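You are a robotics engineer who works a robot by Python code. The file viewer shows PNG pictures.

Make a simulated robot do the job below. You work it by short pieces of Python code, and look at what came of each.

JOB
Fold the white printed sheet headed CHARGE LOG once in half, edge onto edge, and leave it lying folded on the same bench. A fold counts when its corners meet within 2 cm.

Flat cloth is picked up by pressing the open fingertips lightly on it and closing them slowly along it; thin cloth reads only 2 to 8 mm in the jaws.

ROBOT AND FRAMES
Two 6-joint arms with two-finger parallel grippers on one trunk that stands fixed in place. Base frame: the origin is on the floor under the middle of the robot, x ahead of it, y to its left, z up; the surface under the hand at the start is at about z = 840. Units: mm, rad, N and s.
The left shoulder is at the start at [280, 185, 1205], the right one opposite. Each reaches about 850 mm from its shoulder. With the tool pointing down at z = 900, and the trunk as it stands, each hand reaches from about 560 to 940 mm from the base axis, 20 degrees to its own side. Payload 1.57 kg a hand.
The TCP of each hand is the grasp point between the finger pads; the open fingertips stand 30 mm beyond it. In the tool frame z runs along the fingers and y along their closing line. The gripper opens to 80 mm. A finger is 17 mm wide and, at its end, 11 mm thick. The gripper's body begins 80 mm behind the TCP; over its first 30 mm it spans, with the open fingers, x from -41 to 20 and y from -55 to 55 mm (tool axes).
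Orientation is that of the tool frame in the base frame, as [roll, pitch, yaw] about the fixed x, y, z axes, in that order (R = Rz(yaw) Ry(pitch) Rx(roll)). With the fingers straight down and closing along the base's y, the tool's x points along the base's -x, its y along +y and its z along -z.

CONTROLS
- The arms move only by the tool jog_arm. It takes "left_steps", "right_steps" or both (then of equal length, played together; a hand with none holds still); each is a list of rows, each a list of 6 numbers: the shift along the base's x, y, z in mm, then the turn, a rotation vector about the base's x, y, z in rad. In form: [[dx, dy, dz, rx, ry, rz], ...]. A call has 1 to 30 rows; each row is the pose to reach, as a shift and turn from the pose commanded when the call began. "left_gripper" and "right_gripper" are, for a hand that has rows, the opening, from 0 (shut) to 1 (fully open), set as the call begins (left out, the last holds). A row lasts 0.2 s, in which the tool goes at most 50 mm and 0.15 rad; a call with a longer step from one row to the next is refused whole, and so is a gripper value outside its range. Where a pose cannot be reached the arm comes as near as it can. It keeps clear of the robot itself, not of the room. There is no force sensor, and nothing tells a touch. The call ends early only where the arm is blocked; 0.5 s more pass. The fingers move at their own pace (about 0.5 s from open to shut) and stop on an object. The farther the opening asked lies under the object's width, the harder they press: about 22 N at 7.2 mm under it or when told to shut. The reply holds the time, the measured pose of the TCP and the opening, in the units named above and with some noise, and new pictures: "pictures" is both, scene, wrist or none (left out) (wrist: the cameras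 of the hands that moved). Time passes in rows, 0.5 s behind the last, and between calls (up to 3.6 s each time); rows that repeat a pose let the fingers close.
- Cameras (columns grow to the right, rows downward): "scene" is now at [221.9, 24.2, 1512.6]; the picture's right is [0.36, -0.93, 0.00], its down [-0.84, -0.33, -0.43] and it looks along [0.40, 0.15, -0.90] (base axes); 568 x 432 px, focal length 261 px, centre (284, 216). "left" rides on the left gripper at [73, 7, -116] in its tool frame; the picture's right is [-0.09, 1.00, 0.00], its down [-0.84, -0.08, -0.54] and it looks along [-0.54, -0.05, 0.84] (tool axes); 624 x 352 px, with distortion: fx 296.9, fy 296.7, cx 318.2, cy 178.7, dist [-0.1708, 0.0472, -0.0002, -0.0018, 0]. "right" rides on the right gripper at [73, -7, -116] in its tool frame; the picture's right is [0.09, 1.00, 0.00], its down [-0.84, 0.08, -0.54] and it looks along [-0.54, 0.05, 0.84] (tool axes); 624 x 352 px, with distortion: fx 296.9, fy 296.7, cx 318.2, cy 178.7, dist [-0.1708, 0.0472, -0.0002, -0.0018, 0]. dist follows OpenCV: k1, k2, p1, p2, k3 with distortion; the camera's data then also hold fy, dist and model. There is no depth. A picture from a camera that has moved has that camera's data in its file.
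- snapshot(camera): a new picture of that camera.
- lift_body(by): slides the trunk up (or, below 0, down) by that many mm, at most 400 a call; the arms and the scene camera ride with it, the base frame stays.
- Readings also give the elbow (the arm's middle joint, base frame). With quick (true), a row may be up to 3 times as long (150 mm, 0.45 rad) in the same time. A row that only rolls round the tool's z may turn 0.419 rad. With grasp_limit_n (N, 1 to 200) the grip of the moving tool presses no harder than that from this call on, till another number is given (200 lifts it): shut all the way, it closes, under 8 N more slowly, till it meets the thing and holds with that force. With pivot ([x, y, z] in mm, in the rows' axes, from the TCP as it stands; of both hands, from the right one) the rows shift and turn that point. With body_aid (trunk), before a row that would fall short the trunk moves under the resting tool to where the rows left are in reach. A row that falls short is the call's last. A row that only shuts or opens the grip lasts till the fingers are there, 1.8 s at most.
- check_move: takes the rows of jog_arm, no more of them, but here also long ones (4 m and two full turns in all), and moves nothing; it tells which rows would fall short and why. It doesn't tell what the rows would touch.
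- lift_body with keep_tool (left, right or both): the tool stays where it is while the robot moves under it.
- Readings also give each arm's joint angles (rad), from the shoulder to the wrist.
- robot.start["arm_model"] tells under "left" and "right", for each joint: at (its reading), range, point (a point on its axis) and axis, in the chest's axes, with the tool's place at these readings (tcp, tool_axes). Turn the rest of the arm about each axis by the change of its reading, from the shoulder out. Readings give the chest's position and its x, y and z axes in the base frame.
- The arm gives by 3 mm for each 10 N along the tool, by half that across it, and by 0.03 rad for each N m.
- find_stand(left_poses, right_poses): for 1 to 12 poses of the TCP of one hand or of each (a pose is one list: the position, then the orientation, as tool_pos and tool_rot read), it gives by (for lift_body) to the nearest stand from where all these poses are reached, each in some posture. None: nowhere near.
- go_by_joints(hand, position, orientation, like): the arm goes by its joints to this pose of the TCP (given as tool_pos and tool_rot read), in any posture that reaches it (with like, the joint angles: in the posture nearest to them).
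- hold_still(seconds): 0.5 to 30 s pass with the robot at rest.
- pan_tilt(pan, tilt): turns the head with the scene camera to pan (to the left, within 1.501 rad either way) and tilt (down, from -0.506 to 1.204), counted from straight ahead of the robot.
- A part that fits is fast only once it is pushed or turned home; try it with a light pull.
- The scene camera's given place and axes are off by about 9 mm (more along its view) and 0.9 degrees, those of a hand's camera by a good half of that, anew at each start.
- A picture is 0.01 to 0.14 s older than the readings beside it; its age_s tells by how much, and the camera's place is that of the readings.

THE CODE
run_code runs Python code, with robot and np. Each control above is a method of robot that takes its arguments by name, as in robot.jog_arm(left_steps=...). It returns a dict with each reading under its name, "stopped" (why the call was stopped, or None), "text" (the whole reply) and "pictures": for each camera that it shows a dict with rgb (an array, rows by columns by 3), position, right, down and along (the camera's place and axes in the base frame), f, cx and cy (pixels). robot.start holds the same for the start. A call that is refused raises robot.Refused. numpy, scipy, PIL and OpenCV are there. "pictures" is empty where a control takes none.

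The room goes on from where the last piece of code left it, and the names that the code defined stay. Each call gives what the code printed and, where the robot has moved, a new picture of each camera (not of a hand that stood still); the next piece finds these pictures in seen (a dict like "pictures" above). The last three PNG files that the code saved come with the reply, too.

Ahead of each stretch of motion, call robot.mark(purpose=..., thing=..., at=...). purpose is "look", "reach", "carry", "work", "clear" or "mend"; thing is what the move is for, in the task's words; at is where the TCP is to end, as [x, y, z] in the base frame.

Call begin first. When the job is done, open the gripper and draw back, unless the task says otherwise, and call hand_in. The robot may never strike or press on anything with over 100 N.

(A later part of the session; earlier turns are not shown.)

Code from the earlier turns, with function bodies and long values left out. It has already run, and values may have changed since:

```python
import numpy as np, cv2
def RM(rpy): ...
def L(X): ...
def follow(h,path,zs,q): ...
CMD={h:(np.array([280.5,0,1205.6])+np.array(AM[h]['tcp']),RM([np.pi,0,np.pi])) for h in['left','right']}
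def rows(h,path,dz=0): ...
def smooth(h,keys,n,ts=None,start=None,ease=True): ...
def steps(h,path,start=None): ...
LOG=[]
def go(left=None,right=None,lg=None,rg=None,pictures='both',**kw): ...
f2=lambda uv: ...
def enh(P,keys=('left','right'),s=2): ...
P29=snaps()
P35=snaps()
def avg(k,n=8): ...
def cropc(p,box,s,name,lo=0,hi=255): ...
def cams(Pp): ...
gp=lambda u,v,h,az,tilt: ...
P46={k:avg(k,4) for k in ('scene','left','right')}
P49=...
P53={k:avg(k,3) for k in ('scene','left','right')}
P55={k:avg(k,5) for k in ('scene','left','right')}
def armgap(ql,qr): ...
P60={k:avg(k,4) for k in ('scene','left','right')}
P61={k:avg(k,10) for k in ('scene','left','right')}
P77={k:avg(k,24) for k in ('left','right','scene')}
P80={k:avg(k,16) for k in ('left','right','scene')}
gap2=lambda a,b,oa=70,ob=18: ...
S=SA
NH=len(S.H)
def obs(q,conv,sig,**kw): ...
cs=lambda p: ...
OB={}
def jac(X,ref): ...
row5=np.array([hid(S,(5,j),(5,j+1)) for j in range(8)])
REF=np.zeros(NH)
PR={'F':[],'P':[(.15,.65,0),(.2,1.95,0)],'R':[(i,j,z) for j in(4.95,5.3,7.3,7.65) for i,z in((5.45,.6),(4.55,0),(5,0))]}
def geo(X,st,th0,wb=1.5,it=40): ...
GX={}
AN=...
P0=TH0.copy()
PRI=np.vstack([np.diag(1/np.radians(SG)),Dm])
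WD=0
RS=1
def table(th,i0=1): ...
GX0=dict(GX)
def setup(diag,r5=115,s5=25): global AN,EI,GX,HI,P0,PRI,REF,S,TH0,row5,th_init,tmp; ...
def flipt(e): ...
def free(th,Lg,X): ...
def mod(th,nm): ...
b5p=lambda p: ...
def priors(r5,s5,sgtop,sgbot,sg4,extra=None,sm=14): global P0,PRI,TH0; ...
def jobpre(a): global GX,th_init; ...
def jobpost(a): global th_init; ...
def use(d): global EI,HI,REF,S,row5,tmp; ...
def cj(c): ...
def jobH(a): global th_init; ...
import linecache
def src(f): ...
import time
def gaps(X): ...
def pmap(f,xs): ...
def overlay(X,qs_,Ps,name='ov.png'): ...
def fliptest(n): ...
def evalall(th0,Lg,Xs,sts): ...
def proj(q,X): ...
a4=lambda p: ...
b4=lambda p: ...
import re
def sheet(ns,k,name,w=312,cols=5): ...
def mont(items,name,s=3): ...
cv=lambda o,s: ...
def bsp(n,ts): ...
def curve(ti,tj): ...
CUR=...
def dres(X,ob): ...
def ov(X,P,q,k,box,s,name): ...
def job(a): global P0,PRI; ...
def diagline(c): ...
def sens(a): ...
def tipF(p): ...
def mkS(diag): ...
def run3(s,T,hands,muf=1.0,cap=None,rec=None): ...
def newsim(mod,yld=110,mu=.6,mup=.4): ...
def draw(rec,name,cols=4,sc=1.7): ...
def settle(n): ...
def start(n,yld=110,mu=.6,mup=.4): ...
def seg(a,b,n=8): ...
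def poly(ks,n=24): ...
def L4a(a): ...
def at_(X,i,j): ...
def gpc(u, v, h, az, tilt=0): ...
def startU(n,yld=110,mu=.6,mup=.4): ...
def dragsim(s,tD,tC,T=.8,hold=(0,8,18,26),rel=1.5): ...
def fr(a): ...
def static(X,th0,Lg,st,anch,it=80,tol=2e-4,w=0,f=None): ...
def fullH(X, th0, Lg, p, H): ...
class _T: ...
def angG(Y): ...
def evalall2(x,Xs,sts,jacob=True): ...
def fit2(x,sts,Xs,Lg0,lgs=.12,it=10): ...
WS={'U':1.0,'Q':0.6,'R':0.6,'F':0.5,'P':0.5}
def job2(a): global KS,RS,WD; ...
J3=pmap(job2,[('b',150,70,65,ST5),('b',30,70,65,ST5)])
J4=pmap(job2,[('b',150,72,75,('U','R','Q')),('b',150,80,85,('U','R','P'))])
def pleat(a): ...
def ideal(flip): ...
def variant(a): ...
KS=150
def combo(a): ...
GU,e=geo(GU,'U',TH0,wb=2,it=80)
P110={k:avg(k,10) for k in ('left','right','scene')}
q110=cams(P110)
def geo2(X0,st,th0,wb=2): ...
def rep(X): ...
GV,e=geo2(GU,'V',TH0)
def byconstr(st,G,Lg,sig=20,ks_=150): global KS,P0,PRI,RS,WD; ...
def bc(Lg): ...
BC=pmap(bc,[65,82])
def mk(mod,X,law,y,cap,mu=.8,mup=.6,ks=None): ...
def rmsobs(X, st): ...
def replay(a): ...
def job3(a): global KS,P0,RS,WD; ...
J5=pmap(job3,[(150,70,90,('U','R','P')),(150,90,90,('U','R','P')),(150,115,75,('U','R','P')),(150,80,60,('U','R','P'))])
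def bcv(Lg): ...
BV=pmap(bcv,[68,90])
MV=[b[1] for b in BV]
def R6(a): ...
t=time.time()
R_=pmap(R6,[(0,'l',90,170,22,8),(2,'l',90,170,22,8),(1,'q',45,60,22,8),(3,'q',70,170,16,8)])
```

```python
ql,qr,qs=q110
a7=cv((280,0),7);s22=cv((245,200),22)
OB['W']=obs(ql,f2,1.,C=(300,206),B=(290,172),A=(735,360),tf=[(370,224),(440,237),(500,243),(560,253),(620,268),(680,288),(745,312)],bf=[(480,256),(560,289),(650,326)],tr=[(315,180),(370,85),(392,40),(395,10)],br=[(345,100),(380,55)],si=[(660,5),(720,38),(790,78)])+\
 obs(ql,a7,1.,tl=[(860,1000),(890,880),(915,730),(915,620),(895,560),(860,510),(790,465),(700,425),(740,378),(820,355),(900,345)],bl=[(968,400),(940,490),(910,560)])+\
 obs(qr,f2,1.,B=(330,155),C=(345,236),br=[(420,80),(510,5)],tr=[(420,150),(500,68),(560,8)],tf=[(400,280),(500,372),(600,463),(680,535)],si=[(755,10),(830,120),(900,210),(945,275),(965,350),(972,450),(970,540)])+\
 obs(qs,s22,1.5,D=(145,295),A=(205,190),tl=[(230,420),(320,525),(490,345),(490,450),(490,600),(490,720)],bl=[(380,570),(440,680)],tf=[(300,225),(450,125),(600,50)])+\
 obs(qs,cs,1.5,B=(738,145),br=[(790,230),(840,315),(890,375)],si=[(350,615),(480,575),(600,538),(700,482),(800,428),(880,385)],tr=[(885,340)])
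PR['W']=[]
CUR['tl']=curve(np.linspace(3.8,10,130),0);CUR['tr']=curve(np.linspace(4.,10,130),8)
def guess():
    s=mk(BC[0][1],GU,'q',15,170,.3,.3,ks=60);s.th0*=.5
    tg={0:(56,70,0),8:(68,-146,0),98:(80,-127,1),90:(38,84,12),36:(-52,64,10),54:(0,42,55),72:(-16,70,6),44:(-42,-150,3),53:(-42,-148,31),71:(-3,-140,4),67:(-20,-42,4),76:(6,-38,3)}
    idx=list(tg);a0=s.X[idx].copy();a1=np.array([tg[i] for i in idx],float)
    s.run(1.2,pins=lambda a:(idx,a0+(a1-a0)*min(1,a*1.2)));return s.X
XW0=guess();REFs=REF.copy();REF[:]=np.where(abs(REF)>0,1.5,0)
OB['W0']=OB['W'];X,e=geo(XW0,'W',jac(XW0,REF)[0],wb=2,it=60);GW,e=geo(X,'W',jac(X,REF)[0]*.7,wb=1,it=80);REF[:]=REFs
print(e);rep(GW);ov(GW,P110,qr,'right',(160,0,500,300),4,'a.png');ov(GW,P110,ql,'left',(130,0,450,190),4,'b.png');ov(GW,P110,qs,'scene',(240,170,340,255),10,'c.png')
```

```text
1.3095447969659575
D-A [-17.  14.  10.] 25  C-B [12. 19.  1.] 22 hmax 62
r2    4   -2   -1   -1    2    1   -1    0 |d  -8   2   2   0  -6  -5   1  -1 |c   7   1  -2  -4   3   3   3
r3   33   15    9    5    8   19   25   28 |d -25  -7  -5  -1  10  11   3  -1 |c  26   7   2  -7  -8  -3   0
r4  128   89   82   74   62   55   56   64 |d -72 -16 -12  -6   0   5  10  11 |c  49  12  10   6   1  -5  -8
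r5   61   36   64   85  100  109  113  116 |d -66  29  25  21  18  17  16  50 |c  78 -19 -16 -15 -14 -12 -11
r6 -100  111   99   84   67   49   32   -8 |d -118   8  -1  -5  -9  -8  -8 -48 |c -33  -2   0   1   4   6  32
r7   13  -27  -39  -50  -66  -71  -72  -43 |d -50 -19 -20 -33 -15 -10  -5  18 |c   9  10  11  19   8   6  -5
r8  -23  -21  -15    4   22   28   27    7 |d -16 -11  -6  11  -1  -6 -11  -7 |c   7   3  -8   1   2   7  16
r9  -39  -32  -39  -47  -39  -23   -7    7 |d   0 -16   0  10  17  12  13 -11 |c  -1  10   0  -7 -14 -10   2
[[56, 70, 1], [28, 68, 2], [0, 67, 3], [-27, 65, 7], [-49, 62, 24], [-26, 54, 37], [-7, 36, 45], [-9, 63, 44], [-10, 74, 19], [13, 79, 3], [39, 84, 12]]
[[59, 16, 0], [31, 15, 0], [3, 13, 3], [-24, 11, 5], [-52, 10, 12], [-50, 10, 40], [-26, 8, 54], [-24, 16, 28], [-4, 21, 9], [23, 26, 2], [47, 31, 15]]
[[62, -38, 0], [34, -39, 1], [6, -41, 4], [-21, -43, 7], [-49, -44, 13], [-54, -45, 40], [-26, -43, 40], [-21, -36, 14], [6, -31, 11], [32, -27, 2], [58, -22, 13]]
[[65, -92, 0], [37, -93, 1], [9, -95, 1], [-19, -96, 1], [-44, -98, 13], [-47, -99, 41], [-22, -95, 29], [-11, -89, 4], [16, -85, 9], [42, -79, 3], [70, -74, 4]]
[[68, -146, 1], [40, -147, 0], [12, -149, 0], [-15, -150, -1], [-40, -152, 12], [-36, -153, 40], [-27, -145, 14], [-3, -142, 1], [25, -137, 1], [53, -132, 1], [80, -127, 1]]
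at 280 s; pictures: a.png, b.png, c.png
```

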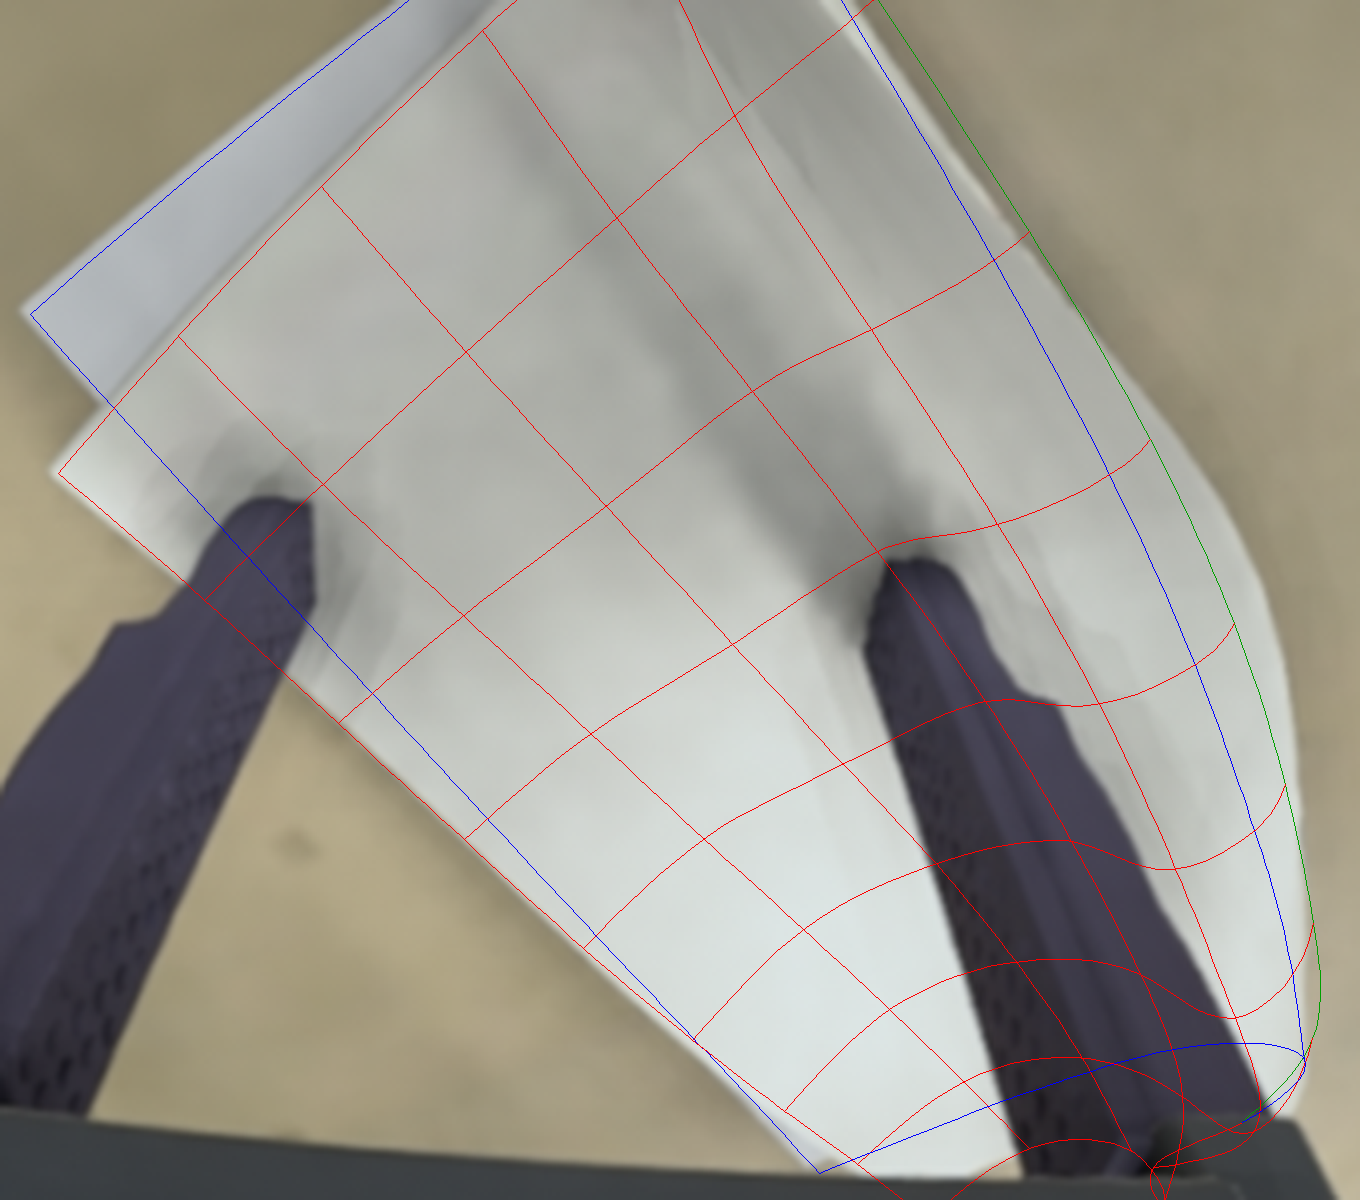

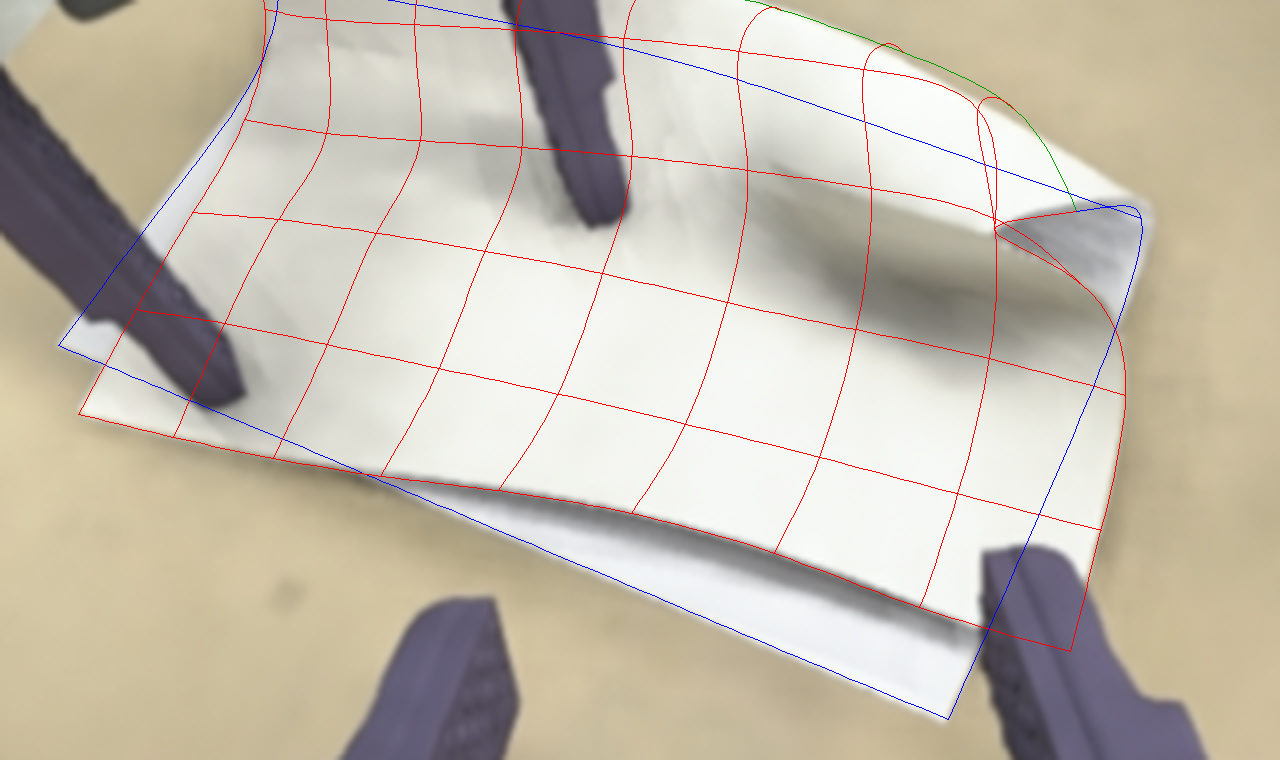

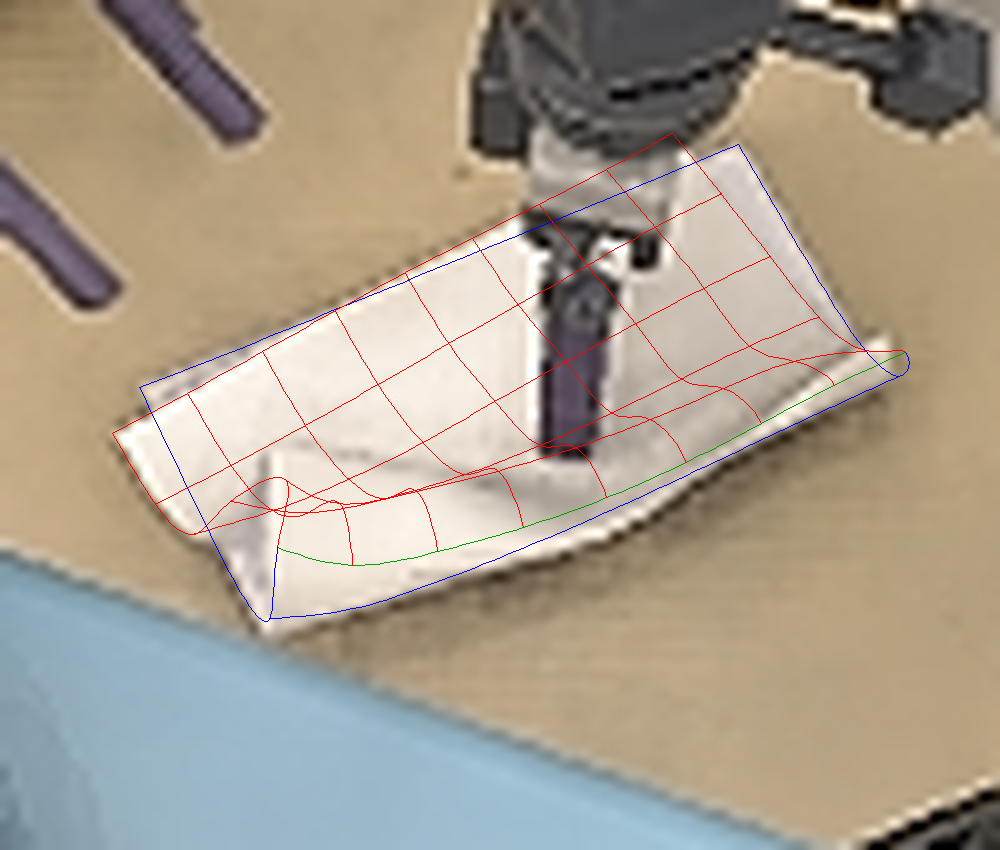

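```python
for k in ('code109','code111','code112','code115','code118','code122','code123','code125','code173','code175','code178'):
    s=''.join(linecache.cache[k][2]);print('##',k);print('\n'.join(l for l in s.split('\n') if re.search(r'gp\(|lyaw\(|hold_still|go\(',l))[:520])
mont([(P53,'right',(80,90,520,300)),(P55,'right',(80,90,520,300))],'a.png',2)
mont([(P60,'right',(180,90,500,300)),(P61,'right',(180,90,500,300))],'b.png',3)
mont([(P60,'scene',(230,170,350,260)),(P61,'scene',(230,170,350,260))],'c.png',7)
```

```text
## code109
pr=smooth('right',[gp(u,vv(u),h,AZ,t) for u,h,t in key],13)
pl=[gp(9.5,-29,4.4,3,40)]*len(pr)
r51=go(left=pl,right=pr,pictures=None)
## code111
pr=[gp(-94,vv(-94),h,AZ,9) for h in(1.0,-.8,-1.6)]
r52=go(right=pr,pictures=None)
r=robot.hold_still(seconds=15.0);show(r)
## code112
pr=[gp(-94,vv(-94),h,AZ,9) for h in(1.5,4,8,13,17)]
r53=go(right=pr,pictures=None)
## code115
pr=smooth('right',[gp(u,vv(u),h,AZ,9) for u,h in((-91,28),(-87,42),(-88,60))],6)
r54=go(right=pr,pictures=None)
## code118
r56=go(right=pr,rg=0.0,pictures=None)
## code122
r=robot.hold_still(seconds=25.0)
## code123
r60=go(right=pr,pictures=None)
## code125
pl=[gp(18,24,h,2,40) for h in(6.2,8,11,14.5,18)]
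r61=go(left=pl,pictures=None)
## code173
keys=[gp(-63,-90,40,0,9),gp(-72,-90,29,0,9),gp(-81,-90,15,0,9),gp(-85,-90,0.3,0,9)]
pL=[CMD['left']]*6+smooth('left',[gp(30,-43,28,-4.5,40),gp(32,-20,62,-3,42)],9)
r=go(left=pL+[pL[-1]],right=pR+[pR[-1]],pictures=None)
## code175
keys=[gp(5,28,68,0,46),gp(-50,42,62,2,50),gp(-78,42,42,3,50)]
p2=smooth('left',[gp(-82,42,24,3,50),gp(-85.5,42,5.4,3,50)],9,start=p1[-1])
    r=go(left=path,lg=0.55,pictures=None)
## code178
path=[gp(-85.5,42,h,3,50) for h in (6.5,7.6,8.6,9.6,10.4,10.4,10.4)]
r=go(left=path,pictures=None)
at 280 s; pictures: a.png, b.png, c.png
```

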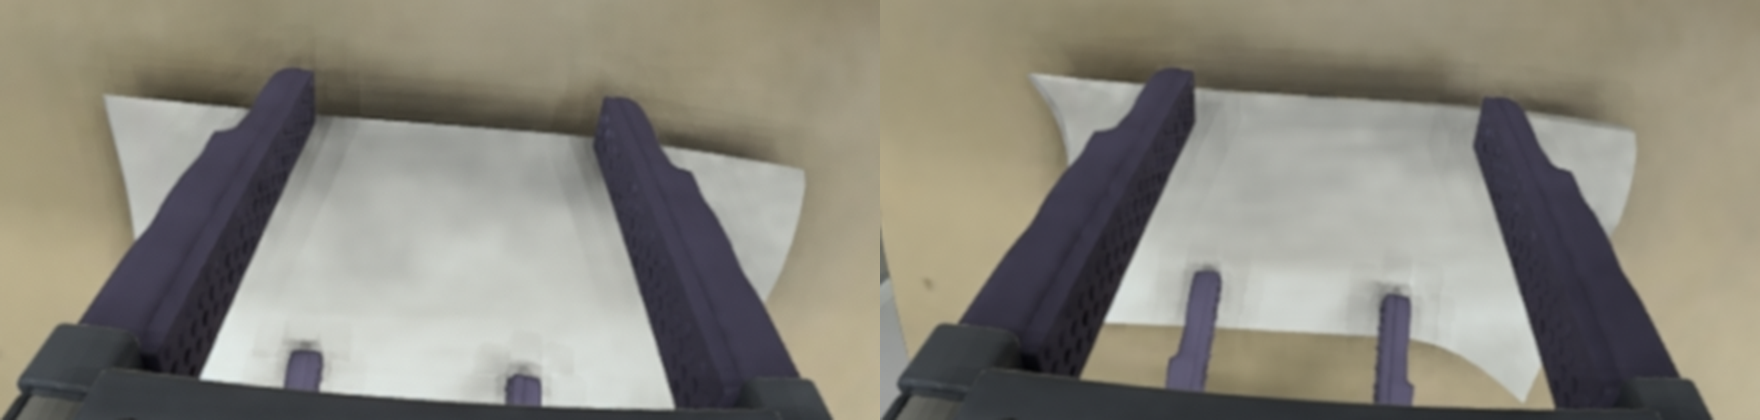

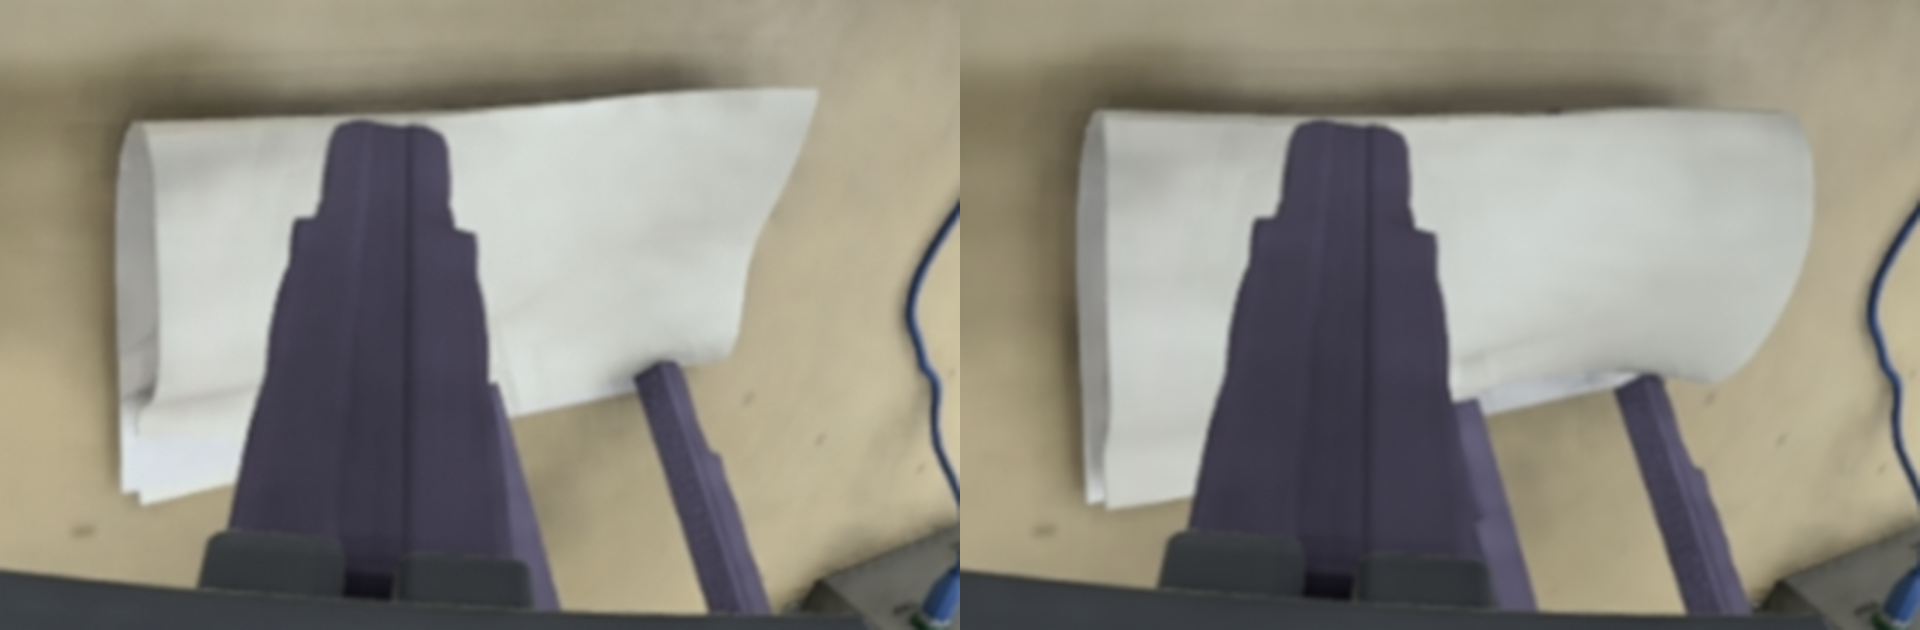

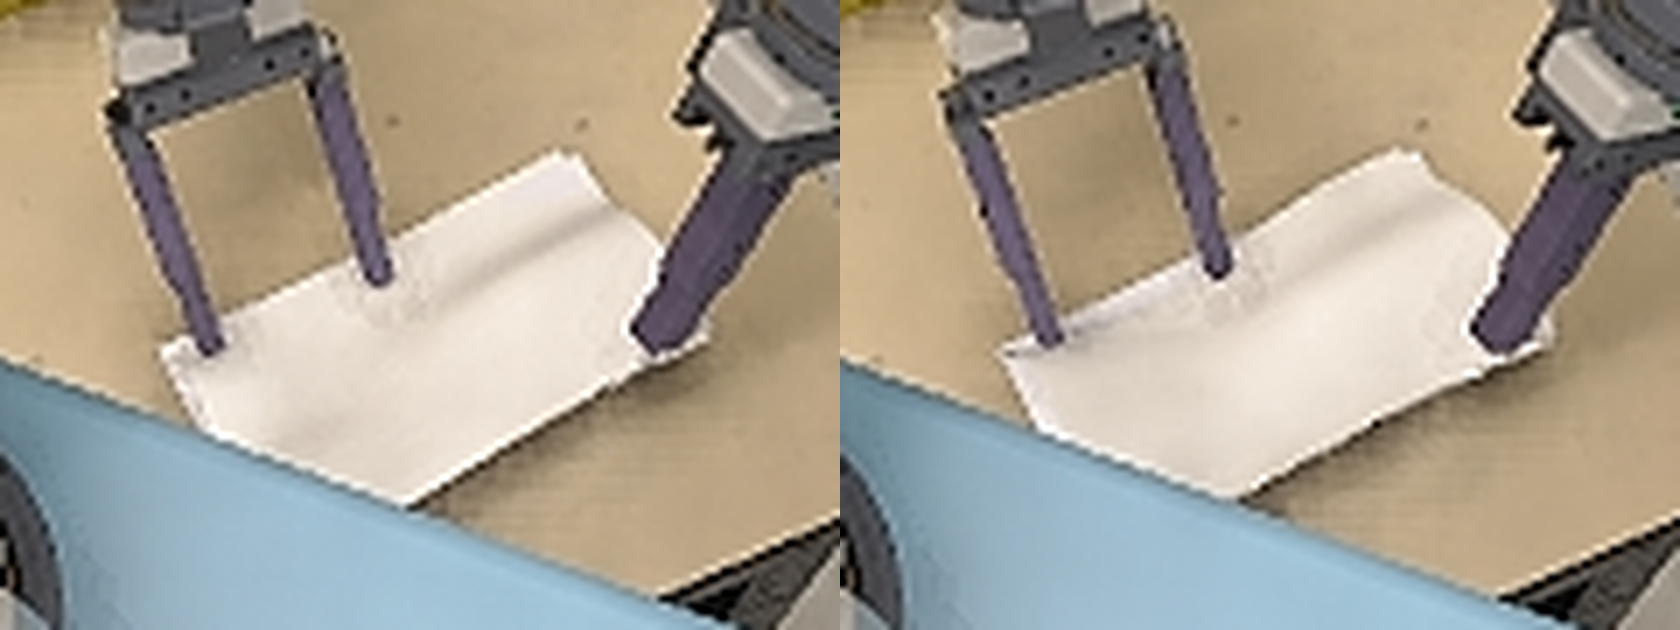

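```python
CUR['tl']=curve(np.linspace(4.6,10,110),0);CUR['tr']=curve(np.linspace(4.6,10,110),8)
def hname(k): return '%s-%s'%(divmod(int(S.H[k,0]),9),divmod(int(S.H[k,1]),9))
def addfit(mod):
    global KS,WD,RS,P0,PRI
    KS=150;th,Lg=mod[1],mod[2];AN['V']=([0,8],GV[[0,8],:2].copy());WS['V']=.8
    mi=S.I[S.H[:,:2]].mean(1);mj=S.J[S.H[:,:2]].mean(1)
    SG0=np.where((mi>=3.9)&(mi<=8.1),np.where(mj<=5,35,15),3.);SG=SG0.copy();P0=th.copy()
    x=np.r_[th,np.log(Lg),0,0];Xs={'V':GV.copy()}
    for WD,RS in((1.,1.5),(.2,1.2),(.04,1),(.008,1),(0,1),(0,1)):
        PRI=np.diag(1/np.radians(SG));x,Xs,msg=fit2(x,('V',),Xs,Lg,lgs=.002,it=8)
        d=np.degrees(x[:NH]-th);SG=np.sqrt(SG0*(abs(d)+2)*.7)
    ks=np.argsort(-abs(d))[:14]
    return msg+gaps(Xs['V'])+'\n'+' '.join('%s:%d'%(hname(k).replace(' ',''),d[k]) for k in ks),('b',x[:NH],Lg,{'U':Xs['V']})
t=time.time();AF=pmap(addfit,[J3[0][1],J4[0][1],J5[0][1],J5[1][1]]);print(time.time()-t)
for a in AF: print(a[0])
```

```text
26.42404079437256
cost 203 rms [1.4] Lg 60.1 f [6, -2]D-A [-45.  30.  -7.] 55  C-B [21. 49. 10.] 55 hmax 49
(7,4)-(8,3):219 (4,1)-(4,2):-79 (4,2)-(4,3):-78 (6,5)-(7,4):76 (7,2)-(8,1):-68 (4,3)-(4,4):-61 (4,5)-(5,4):59 (8,4)-(8,5):45 (7,1)-(8,0):-35 (4,0)-(4,1):-34 (0,5)-(1,4):33 (7,5)-(8,4):33 (5,3)-(6,2):30 (6,4)-(7,3):24
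cost 206 rms [1.4] Lg 62.1 f [4, -2]D-A [-45.  30.  -7.] 55  C-B [21. 49. 10.] 54 hmax 49
(7,4)-(8,3):184 (6,5)-(7,4):94 (8,4)-(8,5):82 (4,1)-(4,2):-78 (4,2)-(4,3):-71 (4,5)-(5,4):66 (7,2)-(8,1):-65 (5,3)-(6,2):53 (4,3)-(4,4):-50 (4,0)-(4,1):-47 (7,5)-(8,4):46 (0,5)-(1,4):33 (5,4)-(6,3):28 (7,1)-(8,0):-28
cost 356 rms [2.0] Lg 65.1 f [0, 3]D-A [-42.  31.  -3.] 52  C-B [22. 48.  8.] 53 hmax 48
(7,2)-(8,1):-161 (7,5)-(8,4):127 (7,4)-(8,3):83 (5,5)-(6,4):69 (5,4)-(6,3):54 (6,5)-(7,4):53 (4,5)-(5,4):46 (7,1)-(8,0):43 (7,6)-(8,5):42 (6,1)-(6,2):41 (7,7)-(8,6):40 (6,0)-(6,1):38 (5,3)-(6,2):35 (7,2)-(8,2):35
cost 288 rms [1.5] Lg 76.7 f [10, -3]D-A [-45.  29. -10.] 54  C-B [21. 49. 13.] 55 hmax 47
(7,2)-(8,1):-167 (8,1)-(8,2):107 (4,5)-(5,4):99 (7,4)-(8,3):94 (8,2)-(8,3):-93 (7,1)-(8,0):91 (7,2)-(8,2):73 (5,4)-(6,3):72 (4,4)-(5,3):67 (7,5)-(8,4):57 (5,3)-(6,2):57 (8,3)-(8,4):-56 (7,1)-(8,1):-55 (5,5)-(6,4):50
at 280 s; pictures: none, as the robot has not moved
```

```python
sheet(['P46','P47','P48','P49','P77','P78','P79','P80','P81','P82'],'left','a.png',w=500,cols=3)
sheet(['P46','P47','P48','P49','P77','P78','P79','P80','P81','P82'],'right','b.png',w=500,cols=3)
```

```text
at 280 s; pictures: a.png, b.png
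```

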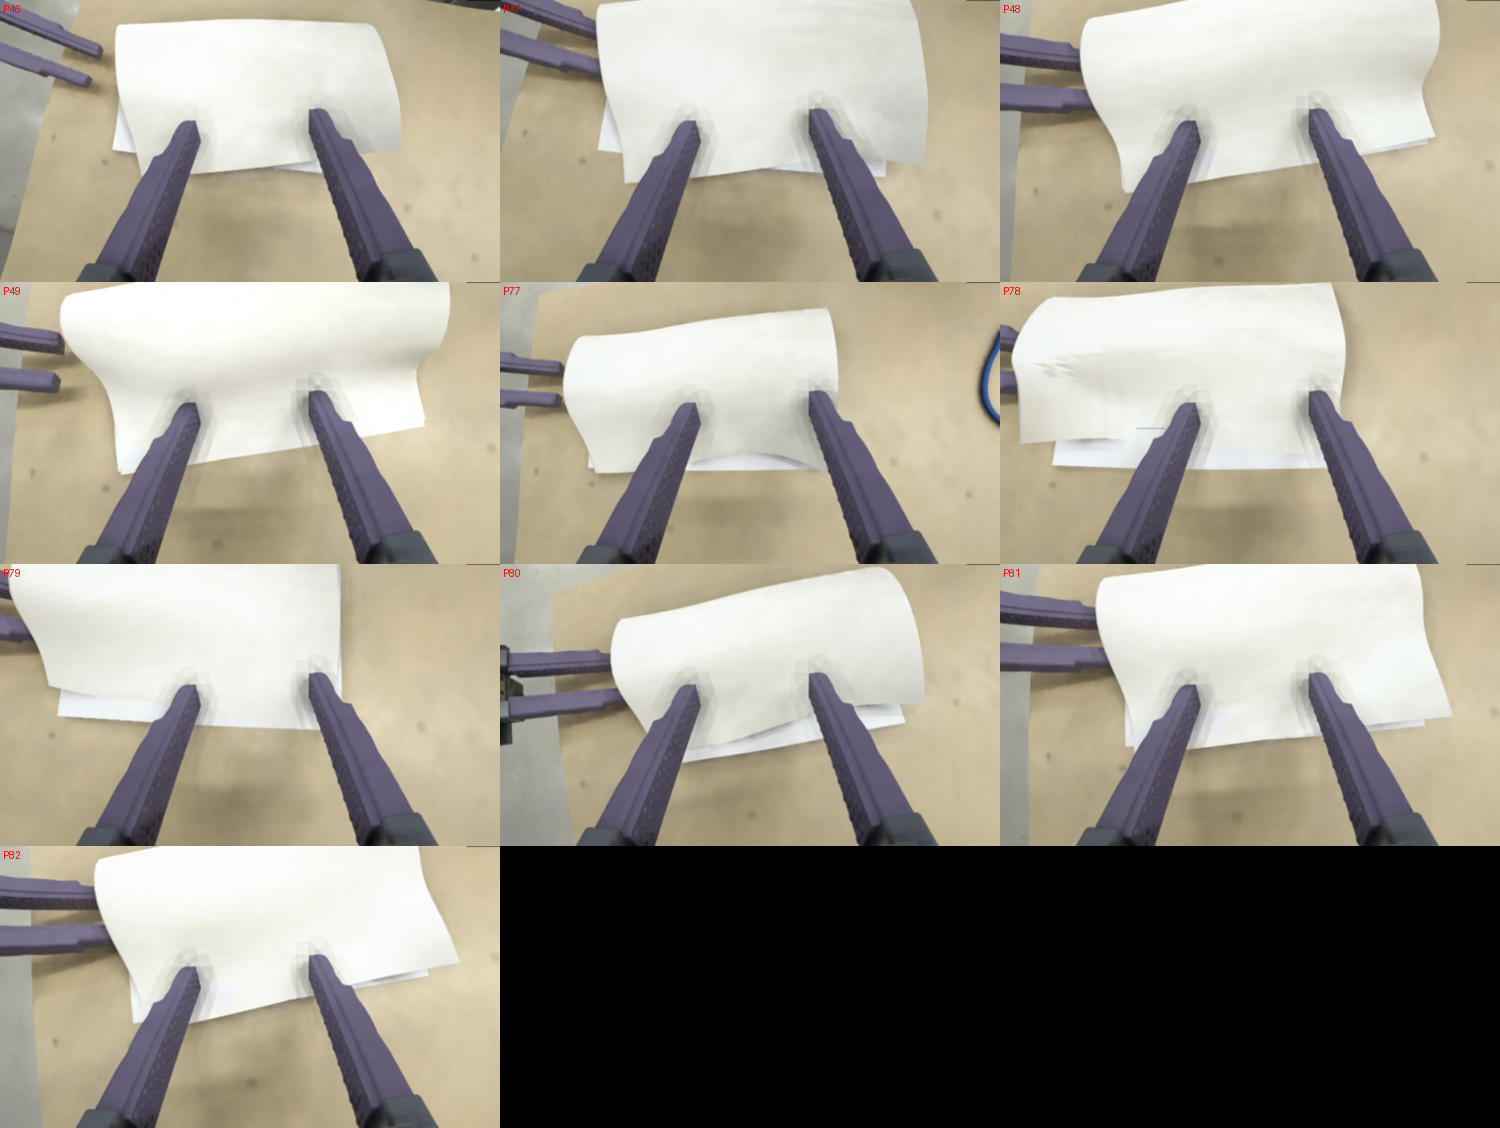

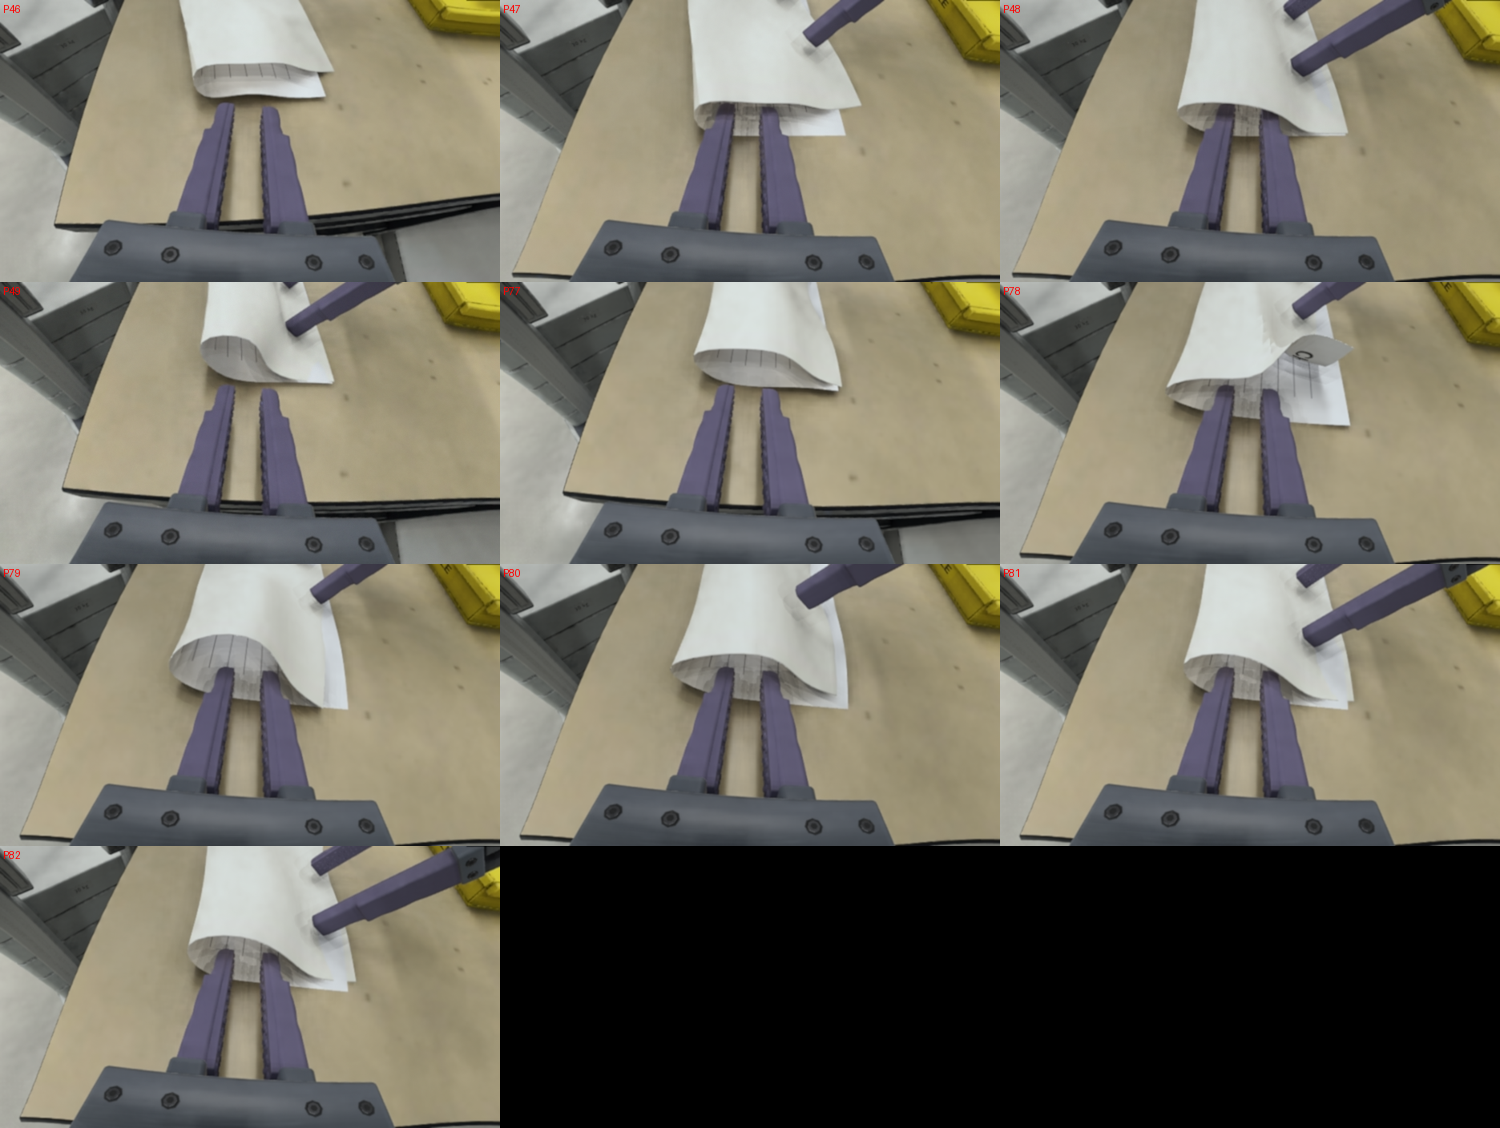

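```python
for r_ in LOG:
    if 'right_tool_pos' in r_:
        T=np.array(r_['right_tool_pos']);R=RM(r_['right_tool_rot']);tp=L(T+30*R[:,2])
        if abs(np.degrees(np.arccos(-R[2,2]))-60)<4 and tp[2]<12: print(round(r_['time']),tp.round(1),np.round(r_['right_joint angles'],2))
r0=LOG[-1];ql_,qr_=np.array(r0['left_joint angles']),np.array(r0['right_joint angles'])
for tl in(60,66,70):
    pR=smooth('right',[gpc(22,-120,74,15,5),gp(14,-165,62,-45,28),gp(10,-180,38,-82,tl-8),gp(10,-172,24,-86,tl)],22)
    f=follow('right',pR,1274.5,qr_);print(tl,steps('right',pR),max(x[1] for x in f),np.round(f[-1][0],2),np.abs(np.diff([x[0] for x in f],axis=0)).max(0).round(2))
    print(robot.check_move(right_steps=rows('right',pR))['text'][:200])
```

```text
90 [ -31.2 -121.     7.4] [-0.12  1.62  0.    1.08  0.81  1.34  0.36]
92 [ -31.3 -121.1    7.4] [-0.12  1.62  0.    1.08  0.81  1.34  0.36]
189 [ -35.8 -121.3    7.7] [-0.12  1.62  0.    1.09  0.8   1.34  0.35]
191 [ -35.8 -121.3    7.7] [-0.12  1.62  0.    1.09  0.8   1.34  0.35]
194 [ -35.8 -121.3    7.7] [-0.12  1.62  0.    1.09  0.8   1.34  0.35]
198 [ -35.8 -121.3    7.7] [-0.12  1.62  0.    1.09  0.8   1.34  0.35]
200 [ -35.8 -121.3    7.7] [-0.12  1.62  0.    1.09  0.8   1.34  0.35]
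60 (np.float64(8.359664670100797), 0.16740045680318988) 1.304751338979079e-11 [-0.12  1.83  0.    0.45  0.73  1.67  0.62] [0.05 0.1  0.   0.15 0.08 0.11 0.11]
every row is in reach
66 (np.float64(8.553915110259709), 0.1717749844541172) 9.734163990805964 [-0.1   1.96  0.    0.23  0.79  1.79  0.69] [0.05 0.18 0.   0.32 0.08 0.16 0.11]
right hand would fall short: row 21, 22 (row 21: the arm is stretched; short by 8.0 mm and 0.07 rad; the last pose is in reach with the trunk moved by -50.0 mm; with body_aid the robot looks for a pla
70 (np.float64(8.712466476739285), 0.17471665764192837) 17.980847577385624 [-0.09  1.98  0.    0.23  0.83  1.81  0.68] [0.06 0.16 0.   0.27 0.09 0.14 0.11]
right hand would fall short: row 19, 20, 21, 22 (row 19: the arm is stretched; short by 3.0 mm and 0.035 rad; the last pose is in reach with the trunk moved by -200.0 mm; with body_aid the robot looks
at 280 s; pictures: scene
```

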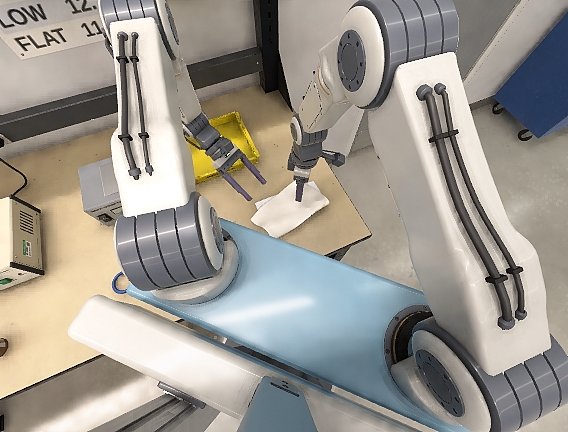

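```python
pR=smooth('right',[gpc(20,-122,76,14,5),gp(12,-166,64,-50,28),gp(4,-184,40,-92,52),gp(3,-180,26,-99,60)],26)
pL=[CMD['left']]*10+smooth('left',[gp(60,18,58,27,45),gp(38,-4,48,22,40)],16)
f=follow('right',pR,1274.5,qr_);g=follow('left',pL,1274.5,ql_)
pin=gp(9,-143,5.5,-99,60)
print(steps('right',pR),steps('left',pL),max(x[1] for x in f),np.round(f[-1][0],2),np.round(follow('right',[pin],1274.5,f[-1][0])[0][0],2),min(gap2(a,b,70,57) for a,b in zip(pL,pR)),min(armgap(a[0],b[0]) for a,b in zip(g,f)))
endL=gp(44.5,-57.6,9,-8,40);ge=follow('left',smooth('left',[endL],8,start=pL[-1]),1274.5,g[-1][0]);print(ge[-1][1],np.round(ge[-1][0],2),gap2(endL,pin,70,18),armgap(ge[-1][0],f[-1][0]))
print(at_(GV,8.9,3.6).round(),at_(GV,8.9,2.1).round(),at_(GV,8.9,5.1).round())
```

```text
(np.float64(7.486406844312607), 0.15161866837128488) (np.float64(5.687878289819548), 0.020165667732457034) 3.4921459205230234e-11 [-0.05  1.63  0.    0.95  0.85  1.39  0.48] [-0.11  1.65  0.    1.    0.91  1.32  0.45] 101.39866290132365 263.0271028352587
3.790929376464211e-14 [0.09 1.38 0.   1.39 0.39 1.03 0.21] 32.695542741172225 315.7011143184627
[33. -4. 26.] [20. 34. 32.] [ 46. -41.  19.]
at 280 s; pictures: none, as the robot has not moved
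```

```python
pR=smooth('right',[gpc(20,-122,76,14,5),gp(12,-166,64,-50,28),gp(4,-184,40,-92,52),gp(3,-180,26,-99,60)],28)
pL=[CMD['left']]*12+smooth('left',[gp(60,18,58,27,45),gp(38,-4,48,22,40)],16)
print(steps('right',pR))
robot.mark(purpose='mend',thing='skewed CHARGE LOG sheet: hold its lower layer and square the top',at=[float(x) for x in pR[-1][0]])
r=go(left=pL,right=pR,rg=0.22,lg=0.88,pictures=None)
P113={k:avg(k,10) for k in ('left','right','scene')};q113=cams(P113)
enh(P113);cropc(P113['scene'],(240,170,340,255),10,'scene.png')
```

```text
(np.float64(6.972598729617968), 0.14081877432059783)
t 285.8 stopped None chest [279.8, -0.8, 1272.8]
left tip [31.38 -6.5  47.33] err [-0.88 -0.33 -0.78] rot err mrad [3.16 7.62 0.19] open 70.5 q [0.335, 1.176, 0.0, 1.85, 0.709, 0.787, 0.126]
right tip [   4.36 -175.17   26.55] err [ 0.38 -1.11  0.5 ] rot err mrad [ 1.43 -2.54 -0.23] open 17.7 q [-0.047, 1.628, 0.0, 0.942, 0.848, 1.395, 0.485]
at 286 s; pictures: scene, right, left, left.png, right.png, scene.png
```

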